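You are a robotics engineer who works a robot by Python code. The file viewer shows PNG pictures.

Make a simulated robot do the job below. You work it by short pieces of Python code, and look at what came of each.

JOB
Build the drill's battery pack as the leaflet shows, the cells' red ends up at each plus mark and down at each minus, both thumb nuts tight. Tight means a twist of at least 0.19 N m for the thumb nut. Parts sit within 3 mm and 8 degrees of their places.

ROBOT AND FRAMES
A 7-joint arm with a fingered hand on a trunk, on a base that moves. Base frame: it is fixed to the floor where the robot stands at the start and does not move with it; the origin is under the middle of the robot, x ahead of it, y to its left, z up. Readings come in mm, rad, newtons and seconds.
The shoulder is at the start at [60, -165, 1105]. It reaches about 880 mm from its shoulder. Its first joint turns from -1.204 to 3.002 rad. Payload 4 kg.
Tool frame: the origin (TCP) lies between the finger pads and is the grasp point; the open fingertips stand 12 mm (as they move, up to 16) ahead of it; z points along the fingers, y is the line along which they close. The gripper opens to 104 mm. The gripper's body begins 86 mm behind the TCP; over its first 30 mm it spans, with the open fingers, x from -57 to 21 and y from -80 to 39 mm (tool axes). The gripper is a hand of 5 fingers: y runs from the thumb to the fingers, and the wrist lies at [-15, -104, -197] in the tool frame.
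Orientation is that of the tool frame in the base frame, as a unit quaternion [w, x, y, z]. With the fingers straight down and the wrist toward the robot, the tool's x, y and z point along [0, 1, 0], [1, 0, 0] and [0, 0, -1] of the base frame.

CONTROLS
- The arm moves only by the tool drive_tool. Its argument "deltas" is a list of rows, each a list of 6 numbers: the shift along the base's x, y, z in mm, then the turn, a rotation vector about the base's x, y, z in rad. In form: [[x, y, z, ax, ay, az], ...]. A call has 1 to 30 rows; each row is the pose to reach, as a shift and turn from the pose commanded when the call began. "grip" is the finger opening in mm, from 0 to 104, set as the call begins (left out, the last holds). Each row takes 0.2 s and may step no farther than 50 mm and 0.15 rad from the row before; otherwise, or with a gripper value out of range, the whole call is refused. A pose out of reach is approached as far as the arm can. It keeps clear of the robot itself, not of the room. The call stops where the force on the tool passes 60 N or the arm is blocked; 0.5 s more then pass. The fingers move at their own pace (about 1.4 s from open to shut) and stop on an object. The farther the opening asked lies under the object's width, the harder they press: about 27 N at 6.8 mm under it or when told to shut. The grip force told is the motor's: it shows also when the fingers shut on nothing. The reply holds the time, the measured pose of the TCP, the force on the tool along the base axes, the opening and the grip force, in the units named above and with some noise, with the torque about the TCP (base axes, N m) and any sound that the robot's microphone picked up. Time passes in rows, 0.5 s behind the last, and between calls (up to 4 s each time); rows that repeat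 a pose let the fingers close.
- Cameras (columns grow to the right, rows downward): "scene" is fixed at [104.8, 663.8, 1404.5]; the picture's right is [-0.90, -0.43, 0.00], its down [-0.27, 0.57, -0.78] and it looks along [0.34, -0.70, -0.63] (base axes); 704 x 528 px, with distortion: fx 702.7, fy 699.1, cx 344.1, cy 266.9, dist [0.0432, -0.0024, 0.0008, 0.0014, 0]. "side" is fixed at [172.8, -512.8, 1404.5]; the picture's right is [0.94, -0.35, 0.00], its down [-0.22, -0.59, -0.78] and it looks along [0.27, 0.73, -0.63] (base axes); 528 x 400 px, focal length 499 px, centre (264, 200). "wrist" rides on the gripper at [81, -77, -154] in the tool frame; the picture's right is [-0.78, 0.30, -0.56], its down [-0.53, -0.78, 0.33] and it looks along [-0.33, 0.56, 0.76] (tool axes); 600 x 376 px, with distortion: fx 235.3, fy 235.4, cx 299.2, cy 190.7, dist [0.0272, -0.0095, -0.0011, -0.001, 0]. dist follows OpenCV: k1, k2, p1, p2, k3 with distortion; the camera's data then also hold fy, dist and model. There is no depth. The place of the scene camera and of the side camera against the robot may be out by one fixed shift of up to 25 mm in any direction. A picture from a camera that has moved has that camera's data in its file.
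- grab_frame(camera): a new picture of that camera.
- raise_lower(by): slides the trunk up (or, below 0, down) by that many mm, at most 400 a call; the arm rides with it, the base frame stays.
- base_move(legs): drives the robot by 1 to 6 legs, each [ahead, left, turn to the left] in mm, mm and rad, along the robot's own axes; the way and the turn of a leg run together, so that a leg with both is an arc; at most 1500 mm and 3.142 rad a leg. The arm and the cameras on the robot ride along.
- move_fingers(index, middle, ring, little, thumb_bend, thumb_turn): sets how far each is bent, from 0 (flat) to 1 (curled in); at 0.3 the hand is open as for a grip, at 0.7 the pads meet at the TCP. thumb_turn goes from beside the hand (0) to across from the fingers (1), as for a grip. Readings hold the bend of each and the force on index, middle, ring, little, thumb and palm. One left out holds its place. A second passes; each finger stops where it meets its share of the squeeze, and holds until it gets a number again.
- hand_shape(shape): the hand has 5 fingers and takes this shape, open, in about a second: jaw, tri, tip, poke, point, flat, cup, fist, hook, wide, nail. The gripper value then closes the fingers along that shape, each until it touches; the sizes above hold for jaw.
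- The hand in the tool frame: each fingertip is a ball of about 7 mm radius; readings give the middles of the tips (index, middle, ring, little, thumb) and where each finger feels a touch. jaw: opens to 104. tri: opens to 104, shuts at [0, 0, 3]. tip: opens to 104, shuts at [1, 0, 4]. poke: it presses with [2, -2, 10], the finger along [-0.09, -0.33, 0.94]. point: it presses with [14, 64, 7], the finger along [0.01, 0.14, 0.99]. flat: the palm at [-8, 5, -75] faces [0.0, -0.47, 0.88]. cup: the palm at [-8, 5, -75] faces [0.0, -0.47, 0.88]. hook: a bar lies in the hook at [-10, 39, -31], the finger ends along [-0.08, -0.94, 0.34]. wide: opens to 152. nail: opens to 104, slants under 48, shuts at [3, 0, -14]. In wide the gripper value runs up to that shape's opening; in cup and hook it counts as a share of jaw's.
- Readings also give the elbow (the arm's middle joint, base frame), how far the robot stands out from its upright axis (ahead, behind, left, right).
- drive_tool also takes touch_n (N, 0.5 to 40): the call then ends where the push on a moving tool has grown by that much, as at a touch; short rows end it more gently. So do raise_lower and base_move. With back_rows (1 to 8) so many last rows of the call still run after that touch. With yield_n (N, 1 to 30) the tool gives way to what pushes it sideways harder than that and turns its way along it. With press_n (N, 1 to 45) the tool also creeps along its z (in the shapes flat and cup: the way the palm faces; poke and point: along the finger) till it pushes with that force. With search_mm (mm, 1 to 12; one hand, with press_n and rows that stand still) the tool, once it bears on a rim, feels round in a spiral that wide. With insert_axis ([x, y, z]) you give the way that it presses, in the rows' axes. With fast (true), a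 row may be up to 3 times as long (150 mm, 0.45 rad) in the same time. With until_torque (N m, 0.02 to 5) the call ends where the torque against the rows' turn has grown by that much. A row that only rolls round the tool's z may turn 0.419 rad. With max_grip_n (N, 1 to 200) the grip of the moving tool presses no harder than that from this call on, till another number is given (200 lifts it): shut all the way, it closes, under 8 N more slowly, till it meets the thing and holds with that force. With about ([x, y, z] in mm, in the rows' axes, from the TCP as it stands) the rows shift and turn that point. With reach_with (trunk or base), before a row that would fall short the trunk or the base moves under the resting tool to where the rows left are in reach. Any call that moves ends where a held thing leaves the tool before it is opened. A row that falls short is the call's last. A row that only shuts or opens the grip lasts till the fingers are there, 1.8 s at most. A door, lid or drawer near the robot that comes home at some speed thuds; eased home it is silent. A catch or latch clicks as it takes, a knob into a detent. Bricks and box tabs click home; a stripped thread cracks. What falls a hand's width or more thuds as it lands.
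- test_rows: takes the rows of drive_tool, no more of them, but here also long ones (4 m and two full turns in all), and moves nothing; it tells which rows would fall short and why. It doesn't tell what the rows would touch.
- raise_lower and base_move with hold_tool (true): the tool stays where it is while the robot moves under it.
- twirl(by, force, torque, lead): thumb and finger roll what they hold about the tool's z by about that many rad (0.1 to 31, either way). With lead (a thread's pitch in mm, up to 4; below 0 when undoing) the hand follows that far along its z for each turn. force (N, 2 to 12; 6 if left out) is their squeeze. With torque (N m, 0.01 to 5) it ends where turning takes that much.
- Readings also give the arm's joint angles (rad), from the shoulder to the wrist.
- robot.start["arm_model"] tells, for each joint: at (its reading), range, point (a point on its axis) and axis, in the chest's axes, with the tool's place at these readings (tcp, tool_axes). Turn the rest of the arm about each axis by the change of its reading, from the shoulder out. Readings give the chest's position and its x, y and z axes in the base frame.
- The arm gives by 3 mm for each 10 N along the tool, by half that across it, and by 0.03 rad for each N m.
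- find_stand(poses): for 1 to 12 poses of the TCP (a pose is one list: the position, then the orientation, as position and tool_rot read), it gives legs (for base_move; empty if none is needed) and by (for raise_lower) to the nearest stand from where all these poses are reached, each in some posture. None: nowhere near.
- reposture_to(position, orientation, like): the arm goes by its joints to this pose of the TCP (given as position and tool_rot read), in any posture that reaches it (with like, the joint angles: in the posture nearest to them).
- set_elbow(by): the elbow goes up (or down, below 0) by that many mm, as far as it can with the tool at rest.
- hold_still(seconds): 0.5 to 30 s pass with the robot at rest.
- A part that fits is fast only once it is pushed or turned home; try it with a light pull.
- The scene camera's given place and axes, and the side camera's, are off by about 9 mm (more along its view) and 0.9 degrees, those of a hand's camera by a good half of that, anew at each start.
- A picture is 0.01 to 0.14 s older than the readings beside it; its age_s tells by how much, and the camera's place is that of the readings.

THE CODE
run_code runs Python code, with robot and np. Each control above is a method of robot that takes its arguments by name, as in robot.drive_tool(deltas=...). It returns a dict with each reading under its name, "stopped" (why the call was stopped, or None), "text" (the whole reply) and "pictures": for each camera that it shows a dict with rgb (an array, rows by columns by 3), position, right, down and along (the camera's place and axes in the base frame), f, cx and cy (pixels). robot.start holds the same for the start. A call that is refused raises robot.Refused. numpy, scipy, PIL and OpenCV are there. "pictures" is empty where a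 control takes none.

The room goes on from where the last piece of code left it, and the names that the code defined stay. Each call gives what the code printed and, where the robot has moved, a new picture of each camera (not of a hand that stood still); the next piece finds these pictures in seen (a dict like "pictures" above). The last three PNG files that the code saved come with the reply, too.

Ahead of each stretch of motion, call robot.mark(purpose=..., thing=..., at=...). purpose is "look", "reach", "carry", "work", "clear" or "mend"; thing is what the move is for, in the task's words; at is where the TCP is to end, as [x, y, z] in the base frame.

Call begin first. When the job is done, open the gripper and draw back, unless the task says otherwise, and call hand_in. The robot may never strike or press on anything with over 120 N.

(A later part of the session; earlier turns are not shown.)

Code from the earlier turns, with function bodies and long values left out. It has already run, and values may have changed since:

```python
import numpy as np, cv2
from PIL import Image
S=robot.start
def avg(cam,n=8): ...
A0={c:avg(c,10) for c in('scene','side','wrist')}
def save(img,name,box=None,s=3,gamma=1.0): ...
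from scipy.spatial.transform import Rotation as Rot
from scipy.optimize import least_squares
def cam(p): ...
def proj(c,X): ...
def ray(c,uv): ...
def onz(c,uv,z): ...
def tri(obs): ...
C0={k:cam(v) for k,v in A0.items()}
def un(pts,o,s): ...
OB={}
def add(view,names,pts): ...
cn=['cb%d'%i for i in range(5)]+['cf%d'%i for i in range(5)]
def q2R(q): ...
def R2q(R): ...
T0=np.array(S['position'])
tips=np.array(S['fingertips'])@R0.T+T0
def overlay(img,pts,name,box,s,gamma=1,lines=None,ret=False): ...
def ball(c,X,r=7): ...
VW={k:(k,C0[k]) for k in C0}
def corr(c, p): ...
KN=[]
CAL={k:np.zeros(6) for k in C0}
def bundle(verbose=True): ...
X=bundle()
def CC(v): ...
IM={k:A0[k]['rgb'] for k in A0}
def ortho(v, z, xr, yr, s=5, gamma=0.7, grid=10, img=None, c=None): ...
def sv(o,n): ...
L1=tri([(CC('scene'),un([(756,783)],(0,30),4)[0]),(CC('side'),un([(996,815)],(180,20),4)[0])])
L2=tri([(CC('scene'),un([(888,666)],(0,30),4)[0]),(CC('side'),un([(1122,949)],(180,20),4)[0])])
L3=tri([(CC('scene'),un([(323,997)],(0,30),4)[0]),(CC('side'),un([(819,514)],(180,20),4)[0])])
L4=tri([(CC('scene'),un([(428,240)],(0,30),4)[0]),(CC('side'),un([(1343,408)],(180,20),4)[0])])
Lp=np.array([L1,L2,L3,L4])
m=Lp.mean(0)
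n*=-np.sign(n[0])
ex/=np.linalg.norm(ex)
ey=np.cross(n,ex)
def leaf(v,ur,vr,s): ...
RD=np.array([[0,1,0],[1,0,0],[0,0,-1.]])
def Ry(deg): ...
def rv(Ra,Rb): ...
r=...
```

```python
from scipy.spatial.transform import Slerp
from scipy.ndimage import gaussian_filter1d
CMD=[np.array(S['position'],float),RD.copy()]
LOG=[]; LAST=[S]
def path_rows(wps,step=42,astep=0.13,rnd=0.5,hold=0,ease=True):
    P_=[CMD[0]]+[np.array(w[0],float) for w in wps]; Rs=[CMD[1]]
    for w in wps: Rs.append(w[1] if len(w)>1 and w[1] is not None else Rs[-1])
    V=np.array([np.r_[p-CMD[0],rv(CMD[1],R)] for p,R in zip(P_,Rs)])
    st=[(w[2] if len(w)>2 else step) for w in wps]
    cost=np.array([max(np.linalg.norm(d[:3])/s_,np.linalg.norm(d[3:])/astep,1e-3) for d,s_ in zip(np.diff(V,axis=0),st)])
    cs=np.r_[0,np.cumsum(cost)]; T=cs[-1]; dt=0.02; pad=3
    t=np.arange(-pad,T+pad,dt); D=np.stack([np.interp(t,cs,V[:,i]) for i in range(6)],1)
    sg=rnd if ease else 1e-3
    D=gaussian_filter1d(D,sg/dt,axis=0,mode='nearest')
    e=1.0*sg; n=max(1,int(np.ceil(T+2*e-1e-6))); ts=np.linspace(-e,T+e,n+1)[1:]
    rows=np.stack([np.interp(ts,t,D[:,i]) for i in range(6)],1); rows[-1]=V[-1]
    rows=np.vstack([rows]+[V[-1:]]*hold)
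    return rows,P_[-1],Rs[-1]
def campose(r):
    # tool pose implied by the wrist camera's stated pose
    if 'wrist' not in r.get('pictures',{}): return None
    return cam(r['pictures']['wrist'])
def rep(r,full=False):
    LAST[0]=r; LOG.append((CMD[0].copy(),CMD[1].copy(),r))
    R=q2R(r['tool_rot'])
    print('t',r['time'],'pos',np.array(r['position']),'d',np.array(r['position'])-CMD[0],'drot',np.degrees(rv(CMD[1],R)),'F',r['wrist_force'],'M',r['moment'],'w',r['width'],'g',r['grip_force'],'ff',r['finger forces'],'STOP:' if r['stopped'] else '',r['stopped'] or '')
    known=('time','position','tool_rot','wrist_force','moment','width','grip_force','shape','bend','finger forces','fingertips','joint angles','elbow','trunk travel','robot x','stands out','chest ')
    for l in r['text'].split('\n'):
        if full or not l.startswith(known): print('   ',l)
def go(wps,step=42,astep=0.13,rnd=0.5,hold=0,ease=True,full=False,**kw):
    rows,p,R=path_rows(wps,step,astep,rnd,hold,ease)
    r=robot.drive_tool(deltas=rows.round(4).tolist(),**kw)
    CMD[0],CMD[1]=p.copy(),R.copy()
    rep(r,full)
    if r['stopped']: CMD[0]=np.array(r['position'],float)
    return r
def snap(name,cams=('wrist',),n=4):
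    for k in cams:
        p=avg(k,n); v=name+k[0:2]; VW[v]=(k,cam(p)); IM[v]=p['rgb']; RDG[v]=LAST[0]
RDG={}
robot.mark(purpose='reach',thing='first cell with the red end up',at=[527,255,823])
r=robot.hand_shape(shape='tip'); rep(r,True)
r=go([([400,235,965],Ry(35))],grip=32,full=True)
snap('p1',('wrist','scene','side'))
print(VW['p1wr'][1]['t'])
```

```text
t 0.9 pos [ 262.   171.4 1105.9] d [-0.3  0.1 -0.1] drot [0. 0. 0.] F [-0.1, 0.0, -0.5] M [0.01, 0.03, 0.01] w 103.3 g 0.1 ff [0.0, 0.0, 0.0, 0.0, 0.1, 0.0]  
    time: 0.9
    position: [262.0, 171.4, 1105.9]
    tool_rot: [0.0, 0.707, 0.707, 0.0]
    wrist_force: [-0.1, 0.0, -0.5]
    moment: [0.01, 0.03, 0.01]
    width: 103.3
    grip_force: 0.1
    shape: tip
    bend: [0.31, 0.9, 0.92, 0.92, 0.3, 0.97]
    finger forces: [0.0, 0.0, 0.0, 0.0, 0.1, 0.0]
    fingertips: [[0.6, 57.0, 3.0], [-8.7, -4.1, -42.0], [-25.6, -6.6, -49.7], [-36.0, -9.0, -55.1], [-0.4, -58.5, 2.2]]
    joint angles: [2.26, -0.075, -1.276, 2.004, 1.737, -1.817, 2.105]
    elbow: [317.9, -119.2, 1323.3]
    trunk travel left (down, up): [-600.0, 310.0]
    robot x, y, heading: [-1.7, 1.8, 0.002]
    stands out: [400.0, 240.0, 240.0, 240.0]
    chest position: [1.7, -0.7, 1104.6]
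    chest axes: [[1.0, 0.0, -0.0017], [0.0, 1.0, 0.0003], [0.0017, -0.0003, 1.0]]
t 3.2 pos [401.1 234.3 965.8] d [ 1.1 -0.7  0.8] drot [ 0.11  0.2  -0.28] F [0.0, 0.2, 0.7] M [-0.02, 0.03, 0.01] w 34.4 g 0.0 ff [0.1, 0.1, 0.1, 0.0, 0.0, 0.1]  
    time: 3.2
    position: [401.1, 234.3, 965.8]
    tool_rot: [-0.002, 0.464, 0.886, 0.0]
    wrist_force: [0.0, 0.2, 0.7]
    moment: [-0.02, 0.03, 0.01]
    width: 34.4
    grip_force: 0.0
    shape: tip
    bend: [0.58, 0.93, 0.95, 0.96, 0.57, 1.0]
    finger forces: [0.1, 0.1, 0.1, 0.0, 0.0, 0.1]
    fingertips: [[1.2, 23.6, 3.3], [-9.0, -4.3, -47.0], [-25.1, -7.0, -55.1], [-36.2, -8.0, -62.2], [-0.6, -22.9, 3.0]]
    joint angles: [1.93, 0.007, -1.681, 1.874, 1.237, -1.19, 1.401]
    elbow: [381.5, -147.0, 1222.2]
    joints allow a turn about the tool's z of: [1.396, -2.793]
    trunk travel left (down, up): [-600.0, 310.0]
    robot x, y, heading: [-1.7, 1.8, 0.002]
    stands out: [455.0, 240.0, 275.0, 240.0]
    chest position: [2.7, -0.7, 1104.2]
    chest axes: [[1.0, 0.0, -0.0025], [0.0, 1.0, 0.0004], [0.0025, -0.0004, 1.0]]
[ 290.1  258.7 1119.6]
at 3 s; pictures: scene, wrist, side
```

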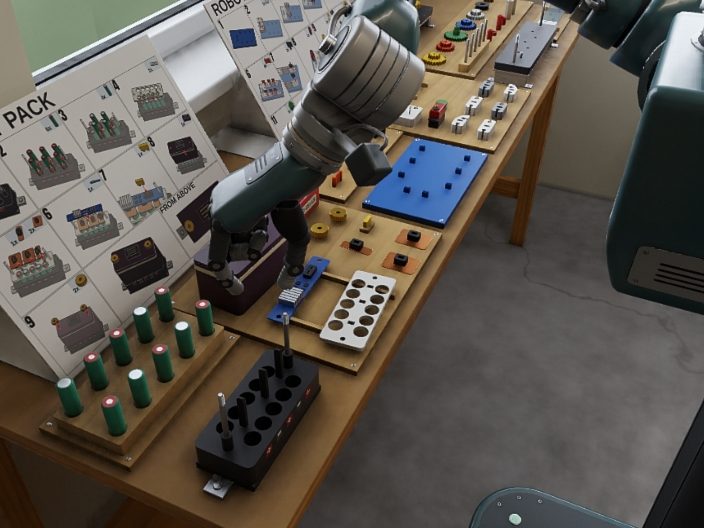

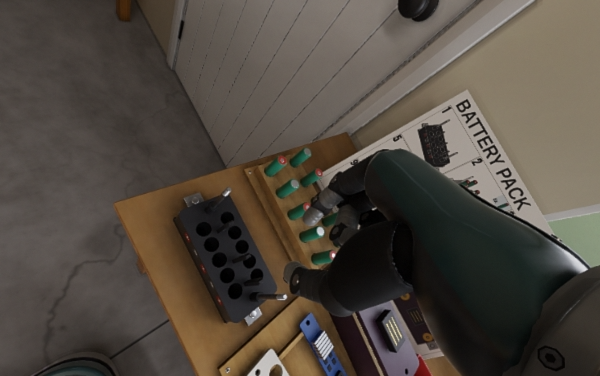

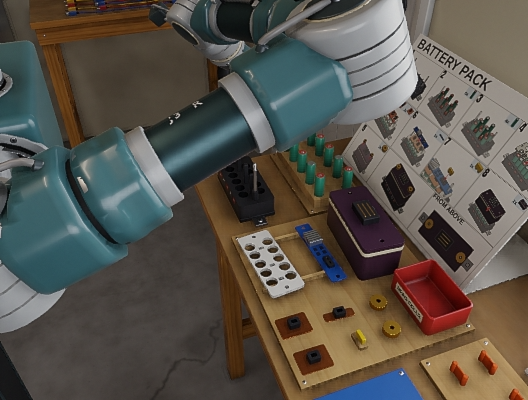

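```python
from scipy.ndimage import map_coordinates, gaussian_filter
def circ(X,r,n=40,a0=0,a1=360):
    t=np.radians(np.linspace(a0,a1,n,endpoint=(a1-a0<360))); return np.array(X,float)+r*np.c_[np.cos(t),np.sin(t),0*t]
def chan(img,mode):
    f=img.astype(float)
    if mode=='dark': return np.sqrt(f.mean(2))*16        # rises outward
    if mode=='bright': return -f.mean(2)
    if mode=='R': return -f[...,0]
    if mode=='RG': return -(f[...,0]-f[...,1])
    if mode=='B': return -f[...,2]
def edges(g,uv,nrm,w,signed=True):
    s=np.arange(-w-0.5,w+0.51,0.125); P_=uv[:,None,:]+s[None,:,None]*nrm[:,None,:]
    pr=map_coordinates(g,[P_[...,1],P_[...,0]],order=3,mode='nearest',prefilter=True)
    d=gaussian_filter1d(pr,3.5,axis=1,order=1,mode='nearest')*8
    if not signed: d=np.abs(d)
    d=d[:,4:-4]; s=s[4:-4]; i=d.argmax(1); ok=(i>0)&(i<len(s)-1); i=np.clip(i,1,len(s)-2); k=np.arange(len(uv))
    a,b,c=d[k,i-1],d[k,i],d[k,i+1]; off=s[i]+0.125*0.5*(a-c)/(a-2*b+c-1e-9)
    return off,np.where(ok,b,0)
def fitcirc(v,X,r,mode,w=2.0,c=None,img=None,search=3):
    c=c or CC(v); img=IM[v] if img is None else img
    uv=proj(c,circ(X,r)); c0=proj(c,X)[0]
    if not(12<c0[0]<img.shape[1]-12 and 12<c0[1]<img.shape[0]-12): return None
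    x0,y0=np.maximum((uv.min(0)-12).astype(int),0); x1,y1=(uv.max(0)+13).astype(int)
    g=chan(img[y0:y1,x0:x1],mode); uv=uv-[x0,y0]
    tg=np.roll(uv,-1,0)-np.roll(uv,1,0); nr=np.c_[tg[:,1],-tg[:,0]]; nr/=np.linalg.norm(nr,axis=1)[:,None]
    if (nr*(uv-uv.mean(0))).sum()<0: nr=-nr
    gs=gaussian_filter(g,0.6); best=(-1e9,None)
    for dx in np.arange(-search,search+.1,.5):
        for dy in np.arange(-search,search+.1,.5):
            a=uv+[dx,dy]+nr; b=uv+[dx,dy]-nr
            e=map_coordinates(gs,[a[:,1],a[:,0]],order=1)-map_coordinates(gs,[b[:,1],b[:,0]],order=1)
            sc=(np.sign(e)*np.sqrt(np.abs(e))).mean()
            if sc>best[0]: best=(sc,np.array([dx,dy]))
    sh=best[1].copy(); dr=0
    for it in range(2):
        off,st=edges(g,uv+sh+dr*nr,nr,w if it==0 else 1.2); ok=st>max(0.3*np.percentile(st,70),1)
        if ok.sum()<12: return None
        A=np.c_[nr,np.ones(len(nr))][ok]
        s=least_squares(lambda p:np.r_[A@p-off[ok],0.5*(p[2]+dr)],np.zeros(3),loss='cauchy',f_scale=0.2)
        sh+=s.x[:2]; dr+=s.x[2]; inl=(np.abs(A@s.x-off[ok])<0.35).sum()/len(nr)
    return dict(uv=c0+sh,sh=sh,dr=dr,inl=inl,poly=uv+sh+dr*nr+[x0,y0])
RED={'cb1','cb2','cb4','cf0','cf2','cf4'}
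FE={}
for n in cn: FE[n]=(7.6,'RG') if n in RED else (7.6,'R')
for i in range(5):
    FE['hf%d'%i]=(9.2,'dark'); FE['hb%d'%i]=(9.2,'dark'); X['hb%d'%i]=X['hf%d'%i]+[34,0.2,0]
# spacer holes
wc=(X['wL']+X['wR'])/2; wu=(X['wL']-X['wR'])/np.linalg.norm(X['wL']-X['wR']); wv=np.cross(wu,[0,0,1])
for i in range(5):
    for nm,sg in(('wf',-1),('wb',1)):
        X[nm+str(i)]=wc+wu*(44-22*i)+wv*17*sg; FE[nm+str(i)]=(9.6,'dark')
for n in('wL','wR','covL','covR','nut1','nut2'): FE[n]=(2.8,'dark')
def measure(v,names=None,minin=0.7,show=None,box=None,s=4,search=3,store=True):
    L=[];out=[]
    for n in (names or FE):
        f=fitcirc(v,X[n],*FE[n],search=search)
        if f and f['inl']>=minin and abs(f['dr'])<1.0:
            if store: OB.setdefault(n,{})[v]=f['uv']
            L.append(f['poly']); out.append('%s(%.1f %.1f r%.1f %.2f)'%(n,*f['sh'],f['dr'],f['inl']))
    print(v,' '.join(out))
    if show:
        a=np.vstack(L); box=box or (*(a.min(0)-20),*(a.max(0)+20)); overlay(IM[v],None,show,box,s,0.7,L)
measure('scene',show='a.png',s=3)
measure('side',show='b.png')
measure('wrist')
measure('p1wr',show='c.png',s=5,search=4)
```

```text
scene cb0(-0.3 0.2 r-0.7 0.93) cb1(0.0 0.1 r-0.3 0.75) cb2(0.4 -0.1 r-0.2 0.82) cb3(-0.2 0.2 r-0.5 0.97) cb4(-0.4 0.0 r-0.1 0.72) cf0(0.2 0.3 r-0.4 0.80) cf1(-0.2 0.2 r-0.6 0.97) cf2(0.2 0.1 r-0.2 0.75) cf3(-0.0 0.2 r-0.4 1.00) cf4(0.0 0.2 r-0.2 0.70) hf0(-0.2 -0.1 r-0.1 1.00) hf1(-0.1 -0.0 r-0.2 1.00) hf2(-0.2 -0.0 r-0.2 1.00) hf3(-0.1 0.1 r-0.2 1.00) hf4(-0.1 0.2 r-0.1 1.00) wf0(-0.0 -0.1 r-0.1 1.00) wb0(-0.0 0.0 r-0.1 1.00) wf1(-0.0 -0.0 r-0.1 1.00) wb1(-0.1 0.0 r-0.1 1.00) wf2(-0.1 -0.0 r-0.1 0.95) wb2(-0.1 0.1 r-0.1 1.00) wf3(-0.1 0.0 r-0.2 1.00) wb3(-0.1 0.2 r-0.1 1.00) wf4(-0.2 0.1 r-0.2 0.97) wb4(0.0 0.1 r-0.2 1.00) wL(-0.1 -0.1 r0.1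 1.00) wR(0.0 0.1 r-0.0 1.00) covL(0.0 0.3 r0.0 1.00) covR(-0.1 0.0 r0.1 1.00) nut1(0.1 -0.6 r0.1 1.00) nut2(-0.5 0.2 r-0.0 1.00)
side cb1(0.0 -0.2 r0.1 0.95) cb2(0.1 0.0 r0.0 0.85) cb3(0.0 -0.2 r0.1 0.72) cb4(0.3 0.1 r0.0 0.85) cf0(0.0 0.0 r-0.0 0.85) cf2(-0.2 -0.2 r0.1 0.88) cf4(-0.2 -0.2 r0.0 0.95) hf0(0.1 -0.0 r-0.1 1.00) hf1(0.2 0.0 r-0.1 1.00) hf2(0.3 -0.1 r-0.1 1.00) hf3(0.1 -0.1 r-0.0 1.00) hf4(-0.0 -0.2 r-0.1 1.00) hb4(-0.0 -0.1 r-0.2 0.75) wf0(-0.1 0.7 r-0.9 0.82) wb1(0.0 -0.2 r-0.2 0.72) wf3(-0.1 -0.5 r-0.2 0.75) wb3(-0.1 -0.3 r-0.1 0.90) wb4(-0.2 -0.3 r-0.2 0.82) wL(-0.1 -0.2 r0.0 1.00) wR(-0.1 -0.2 r0.2 1.00) covL(-0.8 1.0 r-0.3 0.78) covR(-0.0 0.2 r-0.1 0.93) nut1(0.1 -0.3 r0.1 1.00) nut2(0.2 -0.1 r0.0 1.00)
wrist cb0(0.2 -0.1 r-0.2 0.97) cb1(0.2 -0.4 r-0.0 0.90) cb2(0.2 0.1 r0.1 0.82) cb3(-0.1 0.0 r-0.6 0.82) cb4(0.2 -0.2 r0.0 0.88) cf0(0.2 -0.2 r0.1 0.78) cf1(0.3 0.1 r-0.2 1.00) cf2(0.0 0.0 r-0.1 0.80) cf3(0.1 0.0 r-0.2 1.00) cf4(0.2 -0.2 r0.2 0.90) hf0(0.2 -0.1 r-0.2 1.00) hb0(0.1 -0.1 r-0.3 0.78) hf1(0.2 -0.1 r-0.3 1.00) hb1(0.0 0.0 r-0.3 0.97) hf2(0.2 -0.2 r-0.2 1.00) hb2(0.0 -0.1 r-0.3 0.93) hf3(0.1 -0.1 r-0.3 1.00) hb3(0.0 0.1 r-0.4 0.80) hf4(-0.1 -0.2 r-0.3 1.00) hb4(-0.0 0.1 r-0.2 0.75) wf0(0.1 0.1 r-0.3 1.00) wb0(0.1 0.0 r-0.4 1.00) wf1(0.1 0.1 r-0.3 1.00) wb1(0.0 0.1 r-0.3 1.00) wf2(0.0 0.1 r-0.5 0.95) wb2(-0.0 0.1 r-0.3 1.00) wf3(0.0 0.1 r-0.3 1.00) wb3(-0.0 0.1 r-0.2 1.00) wf4(0.0 0.1 r-0.3 1.00) wb4(-0.1 0.2 r-0.4 1.00) wL(0.1 0.1 r-0.2 1.00) wR(0.0 0.1 r-0.0 1.00) covL(0.1 0.1 r0.1 1.00) covR(-0.1 -0.1 r0.1 0.85) nut1(0.2 -0.1 r0.1 1.00)
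p1wr cb0(0.8 -0.9 r-0.1 0.90) cb1(0.8 -1.2 r0.0 0.88) cf0(0.8 -1.2 r-0.1 0.88) cf1(0.9 -1.1 r-0.2 0.90) cf3(0.7 -1.2 r-0.4 1.00) hf0(1.2 -1.5 r-0.2 0.97) hb0(0.9 -1.3 r-0.2 0.75) hf1(1.2 -1.5 r-0.2 1.00) hb1(0.9 -1.3 r-0.2 1.00) hf2(1.2 -1.5 r-0.3 1.00) hb2(0.9 -1.4 r-0.3 1.00) hf3(1.0 -1.5 r-0.3 1.00) hb3(0.7 -1.4 r-0.3 0.70) hf4(0.9 -1.7 r-0.2 1.00)
at 3 s; pictures: a.png, b.png, c.png
```

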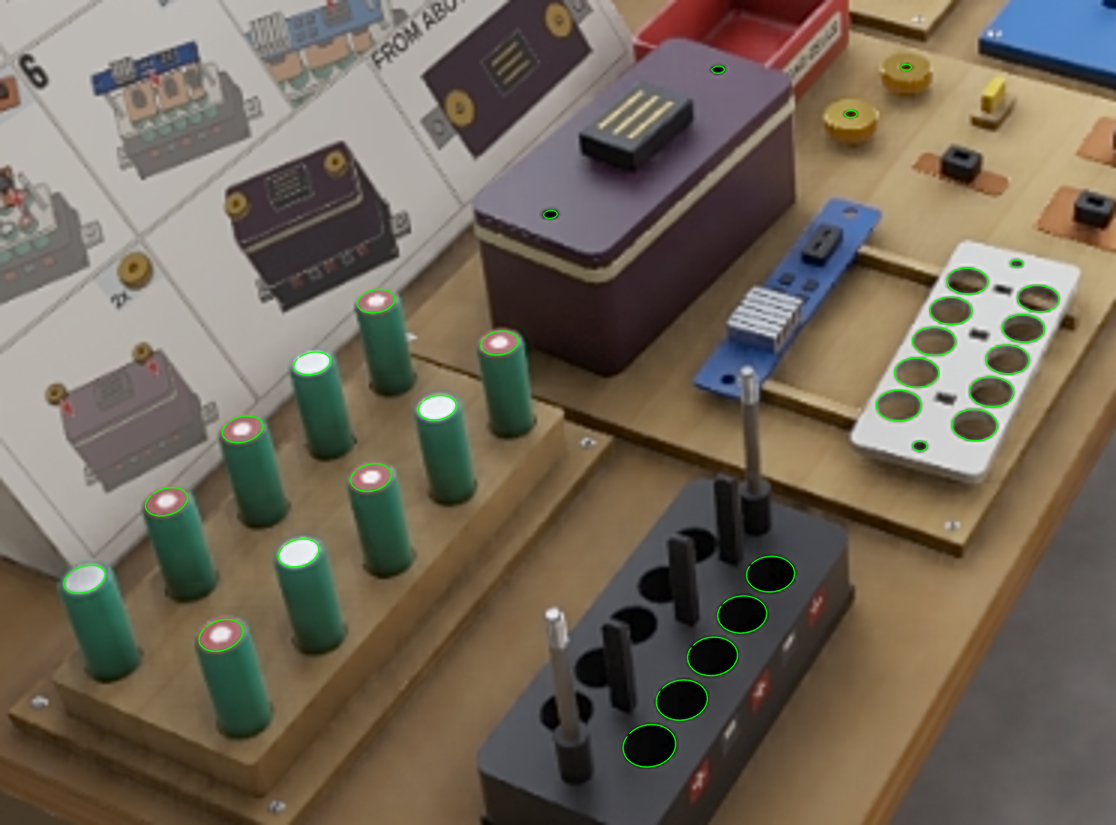

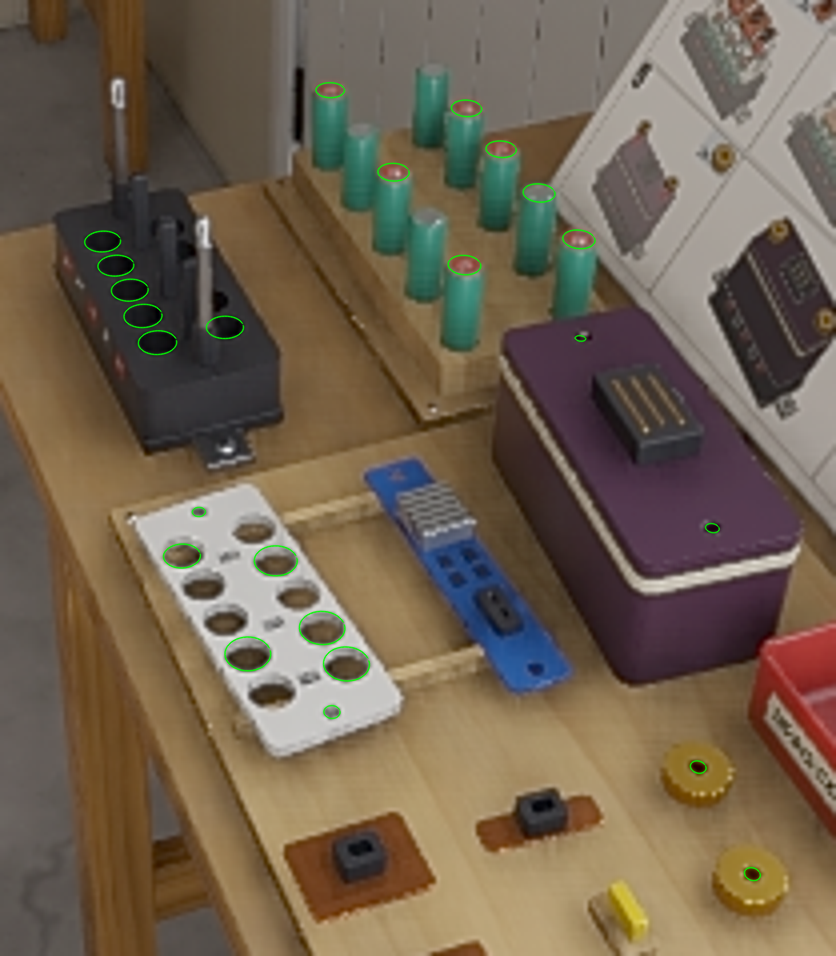

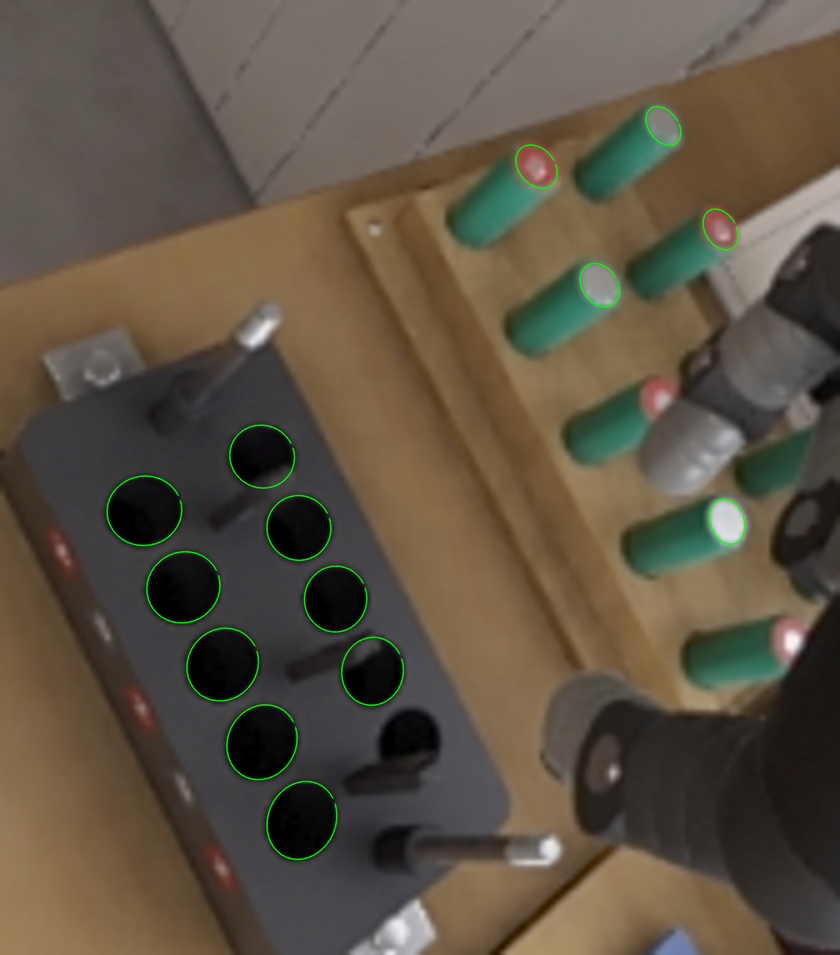

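```python
for n in list(OB):
    if n[:2] in('wf','wb'): OB[n].pop('side',None)
OB['covL']['side']=np.array(un([(679,690)],(180,20),4)[0])
def toolpose(r): return np.array(r['position'],float),q2R(r['tool_rot'])
def wtips(r):
    T,R=toolpose(r); return np.array(r['fingertips'])@R.T+T
tp=wtips(RDG['p1sc'])
overlay(IM['p1sc'],proj(CC('p1sc'),tp),'a.png',(190,140,350,310),7,0.5,[ball(CC('p1sc'),t) for t in tp])
overlay(IM['p1wr'],proj(CC('p1wr'),tp),'b.png',(260,130,440,330),6,0.5,[ball(CC('p1wr'),t) for t in tp])
```

```text
at 3 s; pictures: a.png, b.png
```

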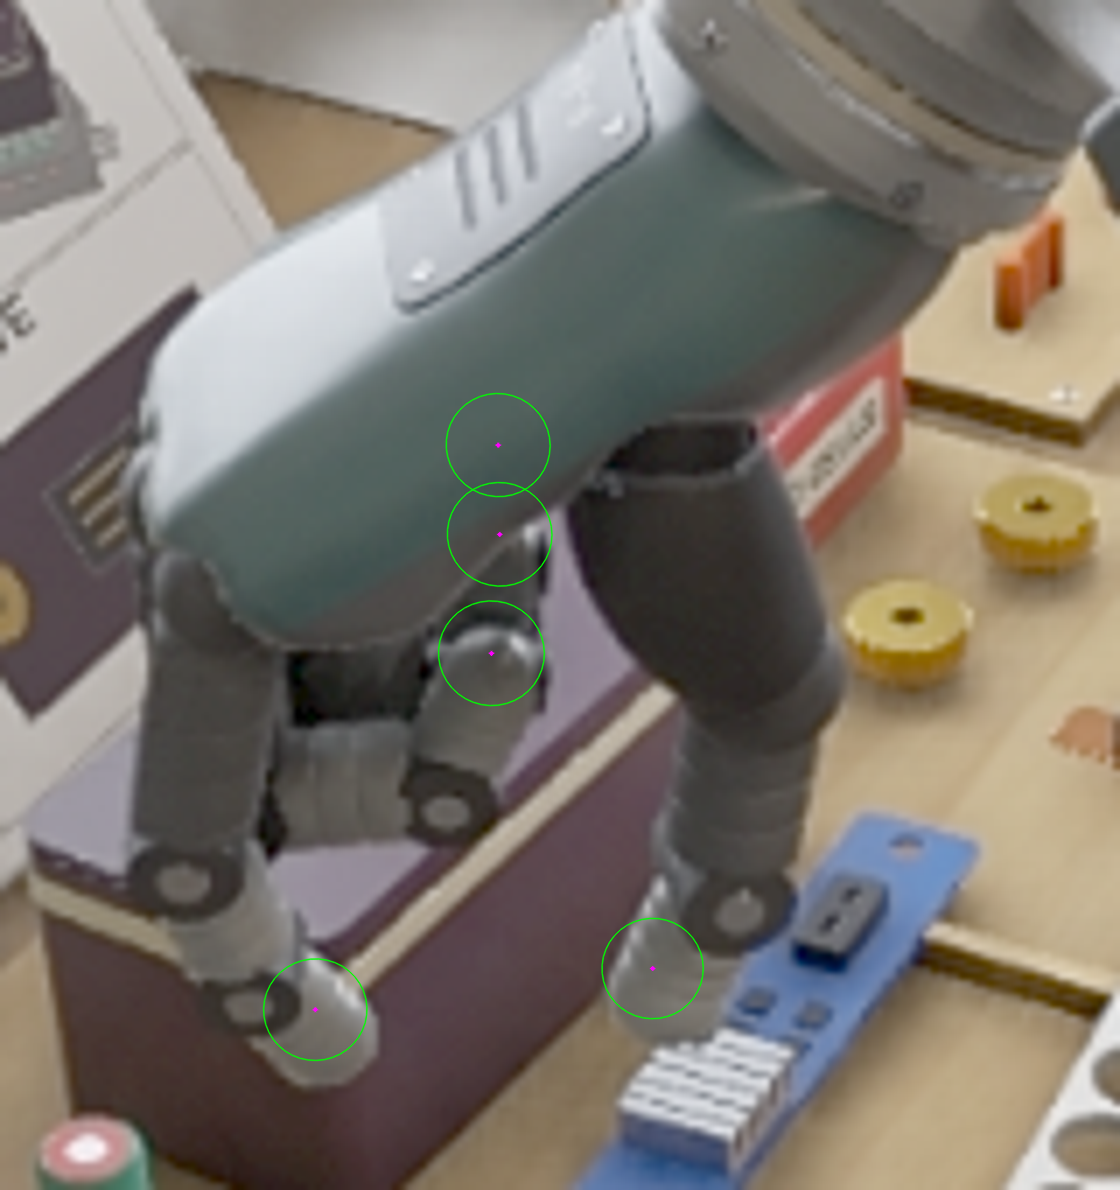

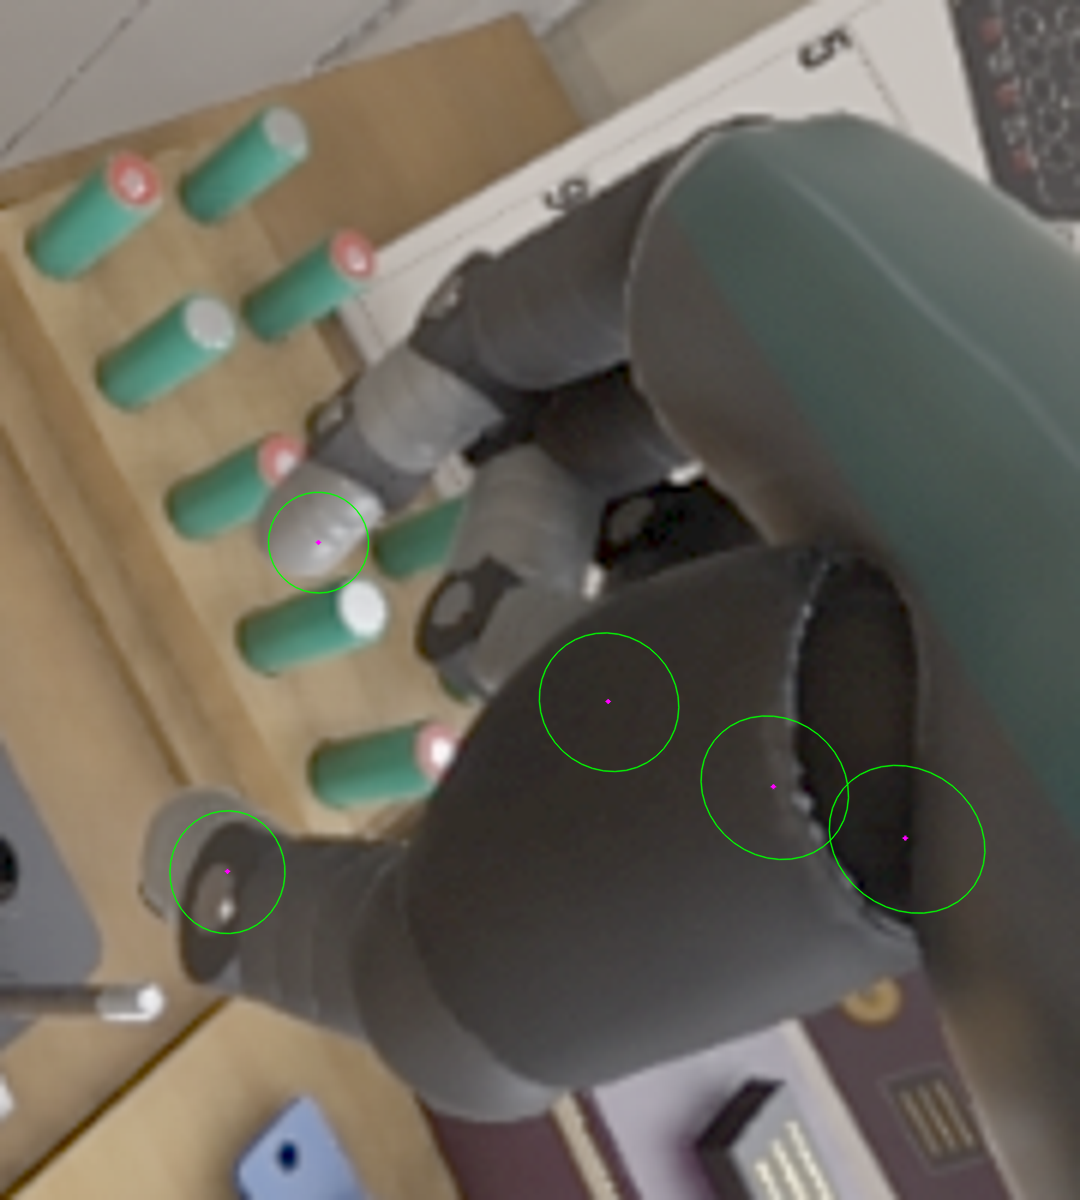

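```python
add('p1sc',['j_ipip','j_idip','j_mdip','j_tip'],un([(184,881),(245,1006),(447,811),(740,912)],(190,140),7))
add('p1wr',['j_ipip','j_idip','j_mdip','j_tip'],un([(447,301),(335,415),(455,600),(214,897)],(260,130),6))
add('p1wr',['sL','sR'],[(230.5,190.8),(285.0,296.3)])
OB['sL'].pop('p1wr'); OB['sR']['p1wr']=np.array(un([(150,1000)],(260,130),6)[0])
KN=[(v,P_,uv,3.0) for v,P_,uv,s in KN]
LEVEL=[['hf%d'%i for i in range(5)]+['hb%d'%i for i in range(5)],cn,['wf%d'%i for i in range(5)]+['wb%d'%i for i in range(5)]+['wL','wR'],['scrA','scrB','scrC'],['sL','sR'],['covL','covR'],['nut1','nut2']]
SIG={}
VC={}  # per-view corrections of wrist views
def CC(v):
    c=corr(VW[v][1],CAL[VW[v][0]])
    return corr(c,VC[v]) if v in VC else c
def bundle(verbose=True,sr=0.0007,st=0.3):
    names=[n for n in OB if len(OB[n])>=2]; ix={n:i for i,n in enumerate(names)}
    X0=np.array([tri([(CC(v),uv) for v,uv in OB[n].items()]) for n in names])
    ks=['scene','side','wrist']
    used=[v for v in VW if any(v in OB[n] for n in names) or any(k[0]==v for k in KN)]
    wv_=[v for v in used if VW[v][0]=='wrist']; o=21+6*len(wv_)
    idx={v:[i for i,n in enumerate(names) if v in OB[n]] for v in used}
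    U={v:np.array([OB[names[i]][v] for i in idx[v]]) for v in used}
    sg={v:np.array([0.15 if names[i][0] in 'hw' else (0.25 if names[i][0]=='c' else 0.4) for i in idx[v]])[:,None] for v in used}
    LV=[[ix[n] for n in L if n in ix] for L in LEVEL]
    def res(x,det=False):
        cal={k:x[6*i:6*i+6] for i,k in enumerate(ks)}; sh=x[18:21]; X=x[o:].reshape(-1,3); vc=x[21:o].reshape(-1,6)
        cs={v:corr(VW[v][1],cal[VW[v][0]]) for v in used}
        for v,p in zip(wv_,vc): cs[v]=corr(cs[v],p)
        r=[];D={}
        for v in used:
            if idx[v]:
                e=proj(cs[v],X[idx[v]])-U[v]; r.append((e/sg[v]).ravel()); D[v]=([names[i] for i in idx[v]],e)
        for v,P_,uv,s in KN: r.append((proj(cs[v],P_)[0]-uv)/s)
        for k in ('scene','side'):
            r.append(cal[k][:3]/0.012); r.append((C0[k]['R'].T@cal[k][3:]-sh)/7)
        r.append(sh/14); r.append(cal['wrist'][:3]/0.008); r.append(cal['wrist'][3:]/5)
        r.append(vc[:,:3].ravel()/sr); r.append(vc[:,3:].ravel()/st)
        for L in LV:
            if len(L)>1: r.append((X[L,2]-X[L,2].mean())/0.25)
        if det: return D,cs
        return np.concatenate(r)
    x0=np.r_[np.concatenate([CAL[k] for k in ks]),0,0,0,np.concatenate([VC.get(v,np.zeros(6)) for v in wv_]),X0.ravel()]
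    s=least_squares(res,x0,loss='soft_l1',f_scale=2,x_scale='jac',max_nfev=25)
    for i,k in enumerate(ks): CAL[k]=s.x[6*i:6*i+6]
    for v,p in zip(wv_,s.x[21:o].reshape(-1,6)): VC[v]=p
    Xn=dict(zip(names,s.x[o:].reshape(-1,3)))
    D,cs=res(s.x,True)
    cov=np.linalg.inv(s.jac.T@s.jac); sd=np.sqrt(np.diag(cov))
    if verbose:
        print('cost',s.cost)
        for i,k in enumerate(ks): print(k,np.degrees(CAL[k][:3]),CAL[k][3:],'sd',sd[6*i+3:6*i+6])
        for v,(nm,e) in D.items(): print(v,'rms',np.sqrt((e**2).mean()).round(2),[(n,ee.round(1)) for n,ee in zip(nm,e) if np.abs(ee).max()>0.8],(np.degrees(VC[v][:3]),VC[v][3:]) if v in VC else '')
        for v,P_,uv,s_ in KN: print(v,proj(cs[v],P_)[0]-uv,end='; ')
        print('sd hf2',sd[o+3*ix['hf2']:o+3*ix['hf2']+3])
    X.update(Xn)
bundle()
for n in cn+['hf0','hf2','hf4','hb0','hb2','sL','sR','scrA']: print(n,X[n])
T,R=toolpose(RDG['p1sc'])
for n in X:
    if n[0]=='j': print(n,(X[n]-T)@R)
```

```text
cost 26.34882869035437
scene [ 0.11  0.39 -0.32] [-3.84  6.81 -4.77] sd [2.52 1.85 2.07]
side [-0.19 -0.62 -0.22] [-1.04  4.92 12.33] sd [4.12 3.37 3.81]
wrist [ 0.65 -0.19  0.02] [-4.16 -4.08  3.71] sd [1.21 1.69 1.86]
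scene rms 0.11 [] 
side rms 0.16 [] 
wrist rms 0.14 [] (array([ 0.  , -0.02,  0.01]), array([-0.05, -0.09,  0.01]))
p1wr rms 0.07 [] (array([ 0.  ,  0.02, -0.01]), array([0.03, 0.07, 0.  ]))
p1sc rms 0.12 [] 
wrist [-0.53  1.04]; wrist [ 2.23 -3.05]; scene [-1.24  1.8 ]; scene [-0.25  0.18]; sd hf2 [1.5  1.25 2.92]
cb0 [587.48 341.24 834.13]
cb1 [587.87 299.62 834.3 ]
cb2 [587.91 257.47 834.35]
cb3 [588.29 215.69 834.23]
cb4 [588.98 173.73 834.28]
cf0 [527.51 341.07 834.34]
cf1 [527.91 298.84 834.25]
cf2 [528.15 257.11 834.33]
cf3 [528.7  215.13 834.28]
cf4 [528.72 173.29 834.35]
hf0 [386.05 296.12 800.68]
hf2 [386.39 252.1  800.66]
hf4 [386.71 208.14 800.66]
hb0 [419.91 296.45 800.67]
hb2 [420.19 252.49 800.67]
sL [403.45 315.05 880.13]
sR [404.28 187.73 880.23]
scrA [348.09 127.85 768.67]
j_ipip [ 15.75  38.8  -34.01]
j_idip [12.16 33.31 -9.01]
j_mdip [  2.18   4.18 -31.56]
j_tip [ 12.25 -33.72 -17.22]
at 3 s; pictures: none, as the robot has not moved
```

```python
def hand_caps(w):
    h=w/2+6.5
    it=np.array([1,h,3.3]); idp=np.array([4.5,h+9.7,-9]); ip=np.array([7,20+0.8*h,-34]); im=np.array([9,25,-75])
    tt=np.array([-0.6,-h,3]); ti=np.array([3,-h-10.8,-17]); tm=np.array([3,-27-0.65*h,-45]); tc=np.array([0,-25,-85])
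    C=[(it,idp,7.5),(idp,ip,8.5),(ip,im,9.5),(tt,ti,8.5),(ti,tm,10),(tm,tc,16)]
    for a,b,c_,d in [((-9,-4,-47),(-6,4,-31),(-7,30,-30),(-9,28,-72)),((-25,-7,-55),(-24,1,-39),(-25,26,-37),(-27,25,-75)),((-36,-8,-62),(-38,-2,-50),(-41,15,-48),(-45,20,-78))]:
        C+=[(np.array(a),np.array(b),7.5),(np.array(b),np.array(c_),8.5),(np.array(c_),np.array(d),9)]
    pts=np.vstack([np.linspace(a,b,8) for a,b,r in C]); rad=np.concatenate([[r]*8 for a,b,r in C]); return pts,rad
def sd_cyl(P_,c,r,zt):
    a=np.hypot(P_[:,0]-c[0],P_[:,1]-c[1])-r; b=P_[:,2]-zt
    return np.minimum(np.maximum(a,b),0)+np.hypot(np.maximum(a,0),np.maximum(b,0))
def sd_box(P_,c,h,zt):
    q=np.c_[np.abs(P_[:,:2]-c)-h,P_[:,2]-zt]; return np.minimum(q.max(1),0)+np.linalg.norm(np.maximum(q,0),axis=1)
def clear_holder(p,yaw,w,cells,ztop=832):
    pts,rad=hand_caps(w); P_=pts@Ry(yaw).T+p; d=[]
    for y in(64,-64): d+=[sd_cyl(P_,(0,y),2.5,880.5),sd_cyl(P_,(0,y),5.5,820)]
    for y in(33,-11,-44): d.append(sd_box(P_,np.array([0,y]),np.array([4,2]),843))
    for c in cells: d.append(sd_cyl(P_,c,9,ztop))
    return (np.min(d,0)-rad).min()
order=[(17,0),(-17,0),(17,44),(-17,44),(17,-44),(-17,-44),(17,22),(-17,22),(17,-22),(-17,-22)]
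yaws=list(range(-20,121,10)); print('        ',yaws)
for i,h in enumerate(order):
    row=[]
    for yaw in yaws:
        z=828
        while clear_holder(np.array([*h,z]),yaw,25,order[:i])<2: z+=1
        row.append(z-828)
    print(h,row)
```

```text
[-20, -10, 0, 10, 20, 30, 40, 50, 60, 70, 80, 90, 100, 110, 120]
(17, 0) [0, 0, 25, 28, 29, 29, 29, 29, 27, 24, 0, 12, 16, 15, 13]
(-17, 0) [28, 26, 15, 14, 11, 0, 12, 15, 16, 14, 0, 0, 0, 26, 28]
(17, 44) [53, 0, 25, 28, 29, 29, 29, 29, 27, 24, 0, 0, 56, 62, 64]
(-17, 44) [28, 26, 15, 14, 57, 63, 64, 64, 63, 59, 32, 29, 26, 26, 28]
(17, -44) [28, 29, 29, 29, 57, 63, 65, 65, 65, 62, 52, 12, 16, 15, 13]
(-17, -44) [33, 30, 28, 28, 27, 25, 25, 24, 22, 14, 4, 3, 3, 63, 65]
(17, 22) [29, 27, 23, 0, 3, 6, 14, 17, 18, 18, 18, 25, 33, 28, 27]
(-17, 22) [13, 15, 24, 27, 28, 28, 28, 30, 33, 23, 18, 18, 21, 25, 23]
(17, -22) [29, 27, 23, 0, 3, 22, 26, 28, 28, 35, 33, 22, 18, 25, 27]
(-17, -22) [24, 15, 24, 27, 28, 28, 28, 28, 26, 22, 18, 18, 24, 33, 35]
at 3 s; pictures: none, as the robot has not moved
```

```python
r=go([([505,253,915],Ry(43)),([528.2,257.1,860],Ry(45))],step=40)
snap('p2',('wrist','scene','side'))
measure('p2wr',show='c.png',s=4)
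tp=wtips(r); print(r['fingertips'],r['joint angles'],r['chest position'])
overlay(IM['p2sc'],proj(CC('p2sc'),tp),'a.png',(90,240,250,410),7,0.6,[ball(CC('p2sc'),t) for t in tp])
overlay(IM['p2si'],proj(CC('p2si'),tp),'b.png',(250,80,370,200),7,0.6,[ball(CC('p2si'),t) for t in tp])
```

```text
t 4.8 pos [527.8 257.4 859.9] d [-0.4  0.3 -0.1] drot [0.15 0.06 0.08] F [0.5, 0.7, 0.2] M [0.01, 0.0, 0.03] w 34.4 g 0.0 ff [0.0, 0.1, 0.0, 0.0, 0.0, 0.1]  
    joints allow a turn about the tool's z of: [1.222, -1.396]
p2wr cb0(1.1 1.4 r-0.5 0.95) cf0(1.0 1.8 r-0.4 0.93) cf1(1.0 1.7 r-0.8 1.00) cf2(1.1 2.3 r-0.4 1.00) cf4(1.4 3.3 r-0.4 1.00) hf0(0.1 3.3 r0.3 0.82) hb0(0.6 2.8 r0.2 1.00) hf1(-0.1 3.7 r0.4 0.95) hb1(1.0 2.7 r0.2 0.88) hf2(-0.2 4.2 r0.3 0.95) hb2(0.9 3.5 r0.1 0.85) hb3(0.9 3.7 r0.2 1.00)
[[1.2, 23.6, 3.3], [-9.0, -4.3, -47.0], [-25.1, -7.0, -55.1], [-36.2, -8.0, -62.2], [-0.6, -22.9, 3.0]] [1.635, -0.03, -1.785, 1.419, 1.18, -0.885, 0.866] [2.8, -0.4, 1103.8]
at 5 s; pictures: scene, wrist, side, c.png, a.png, b.png
```

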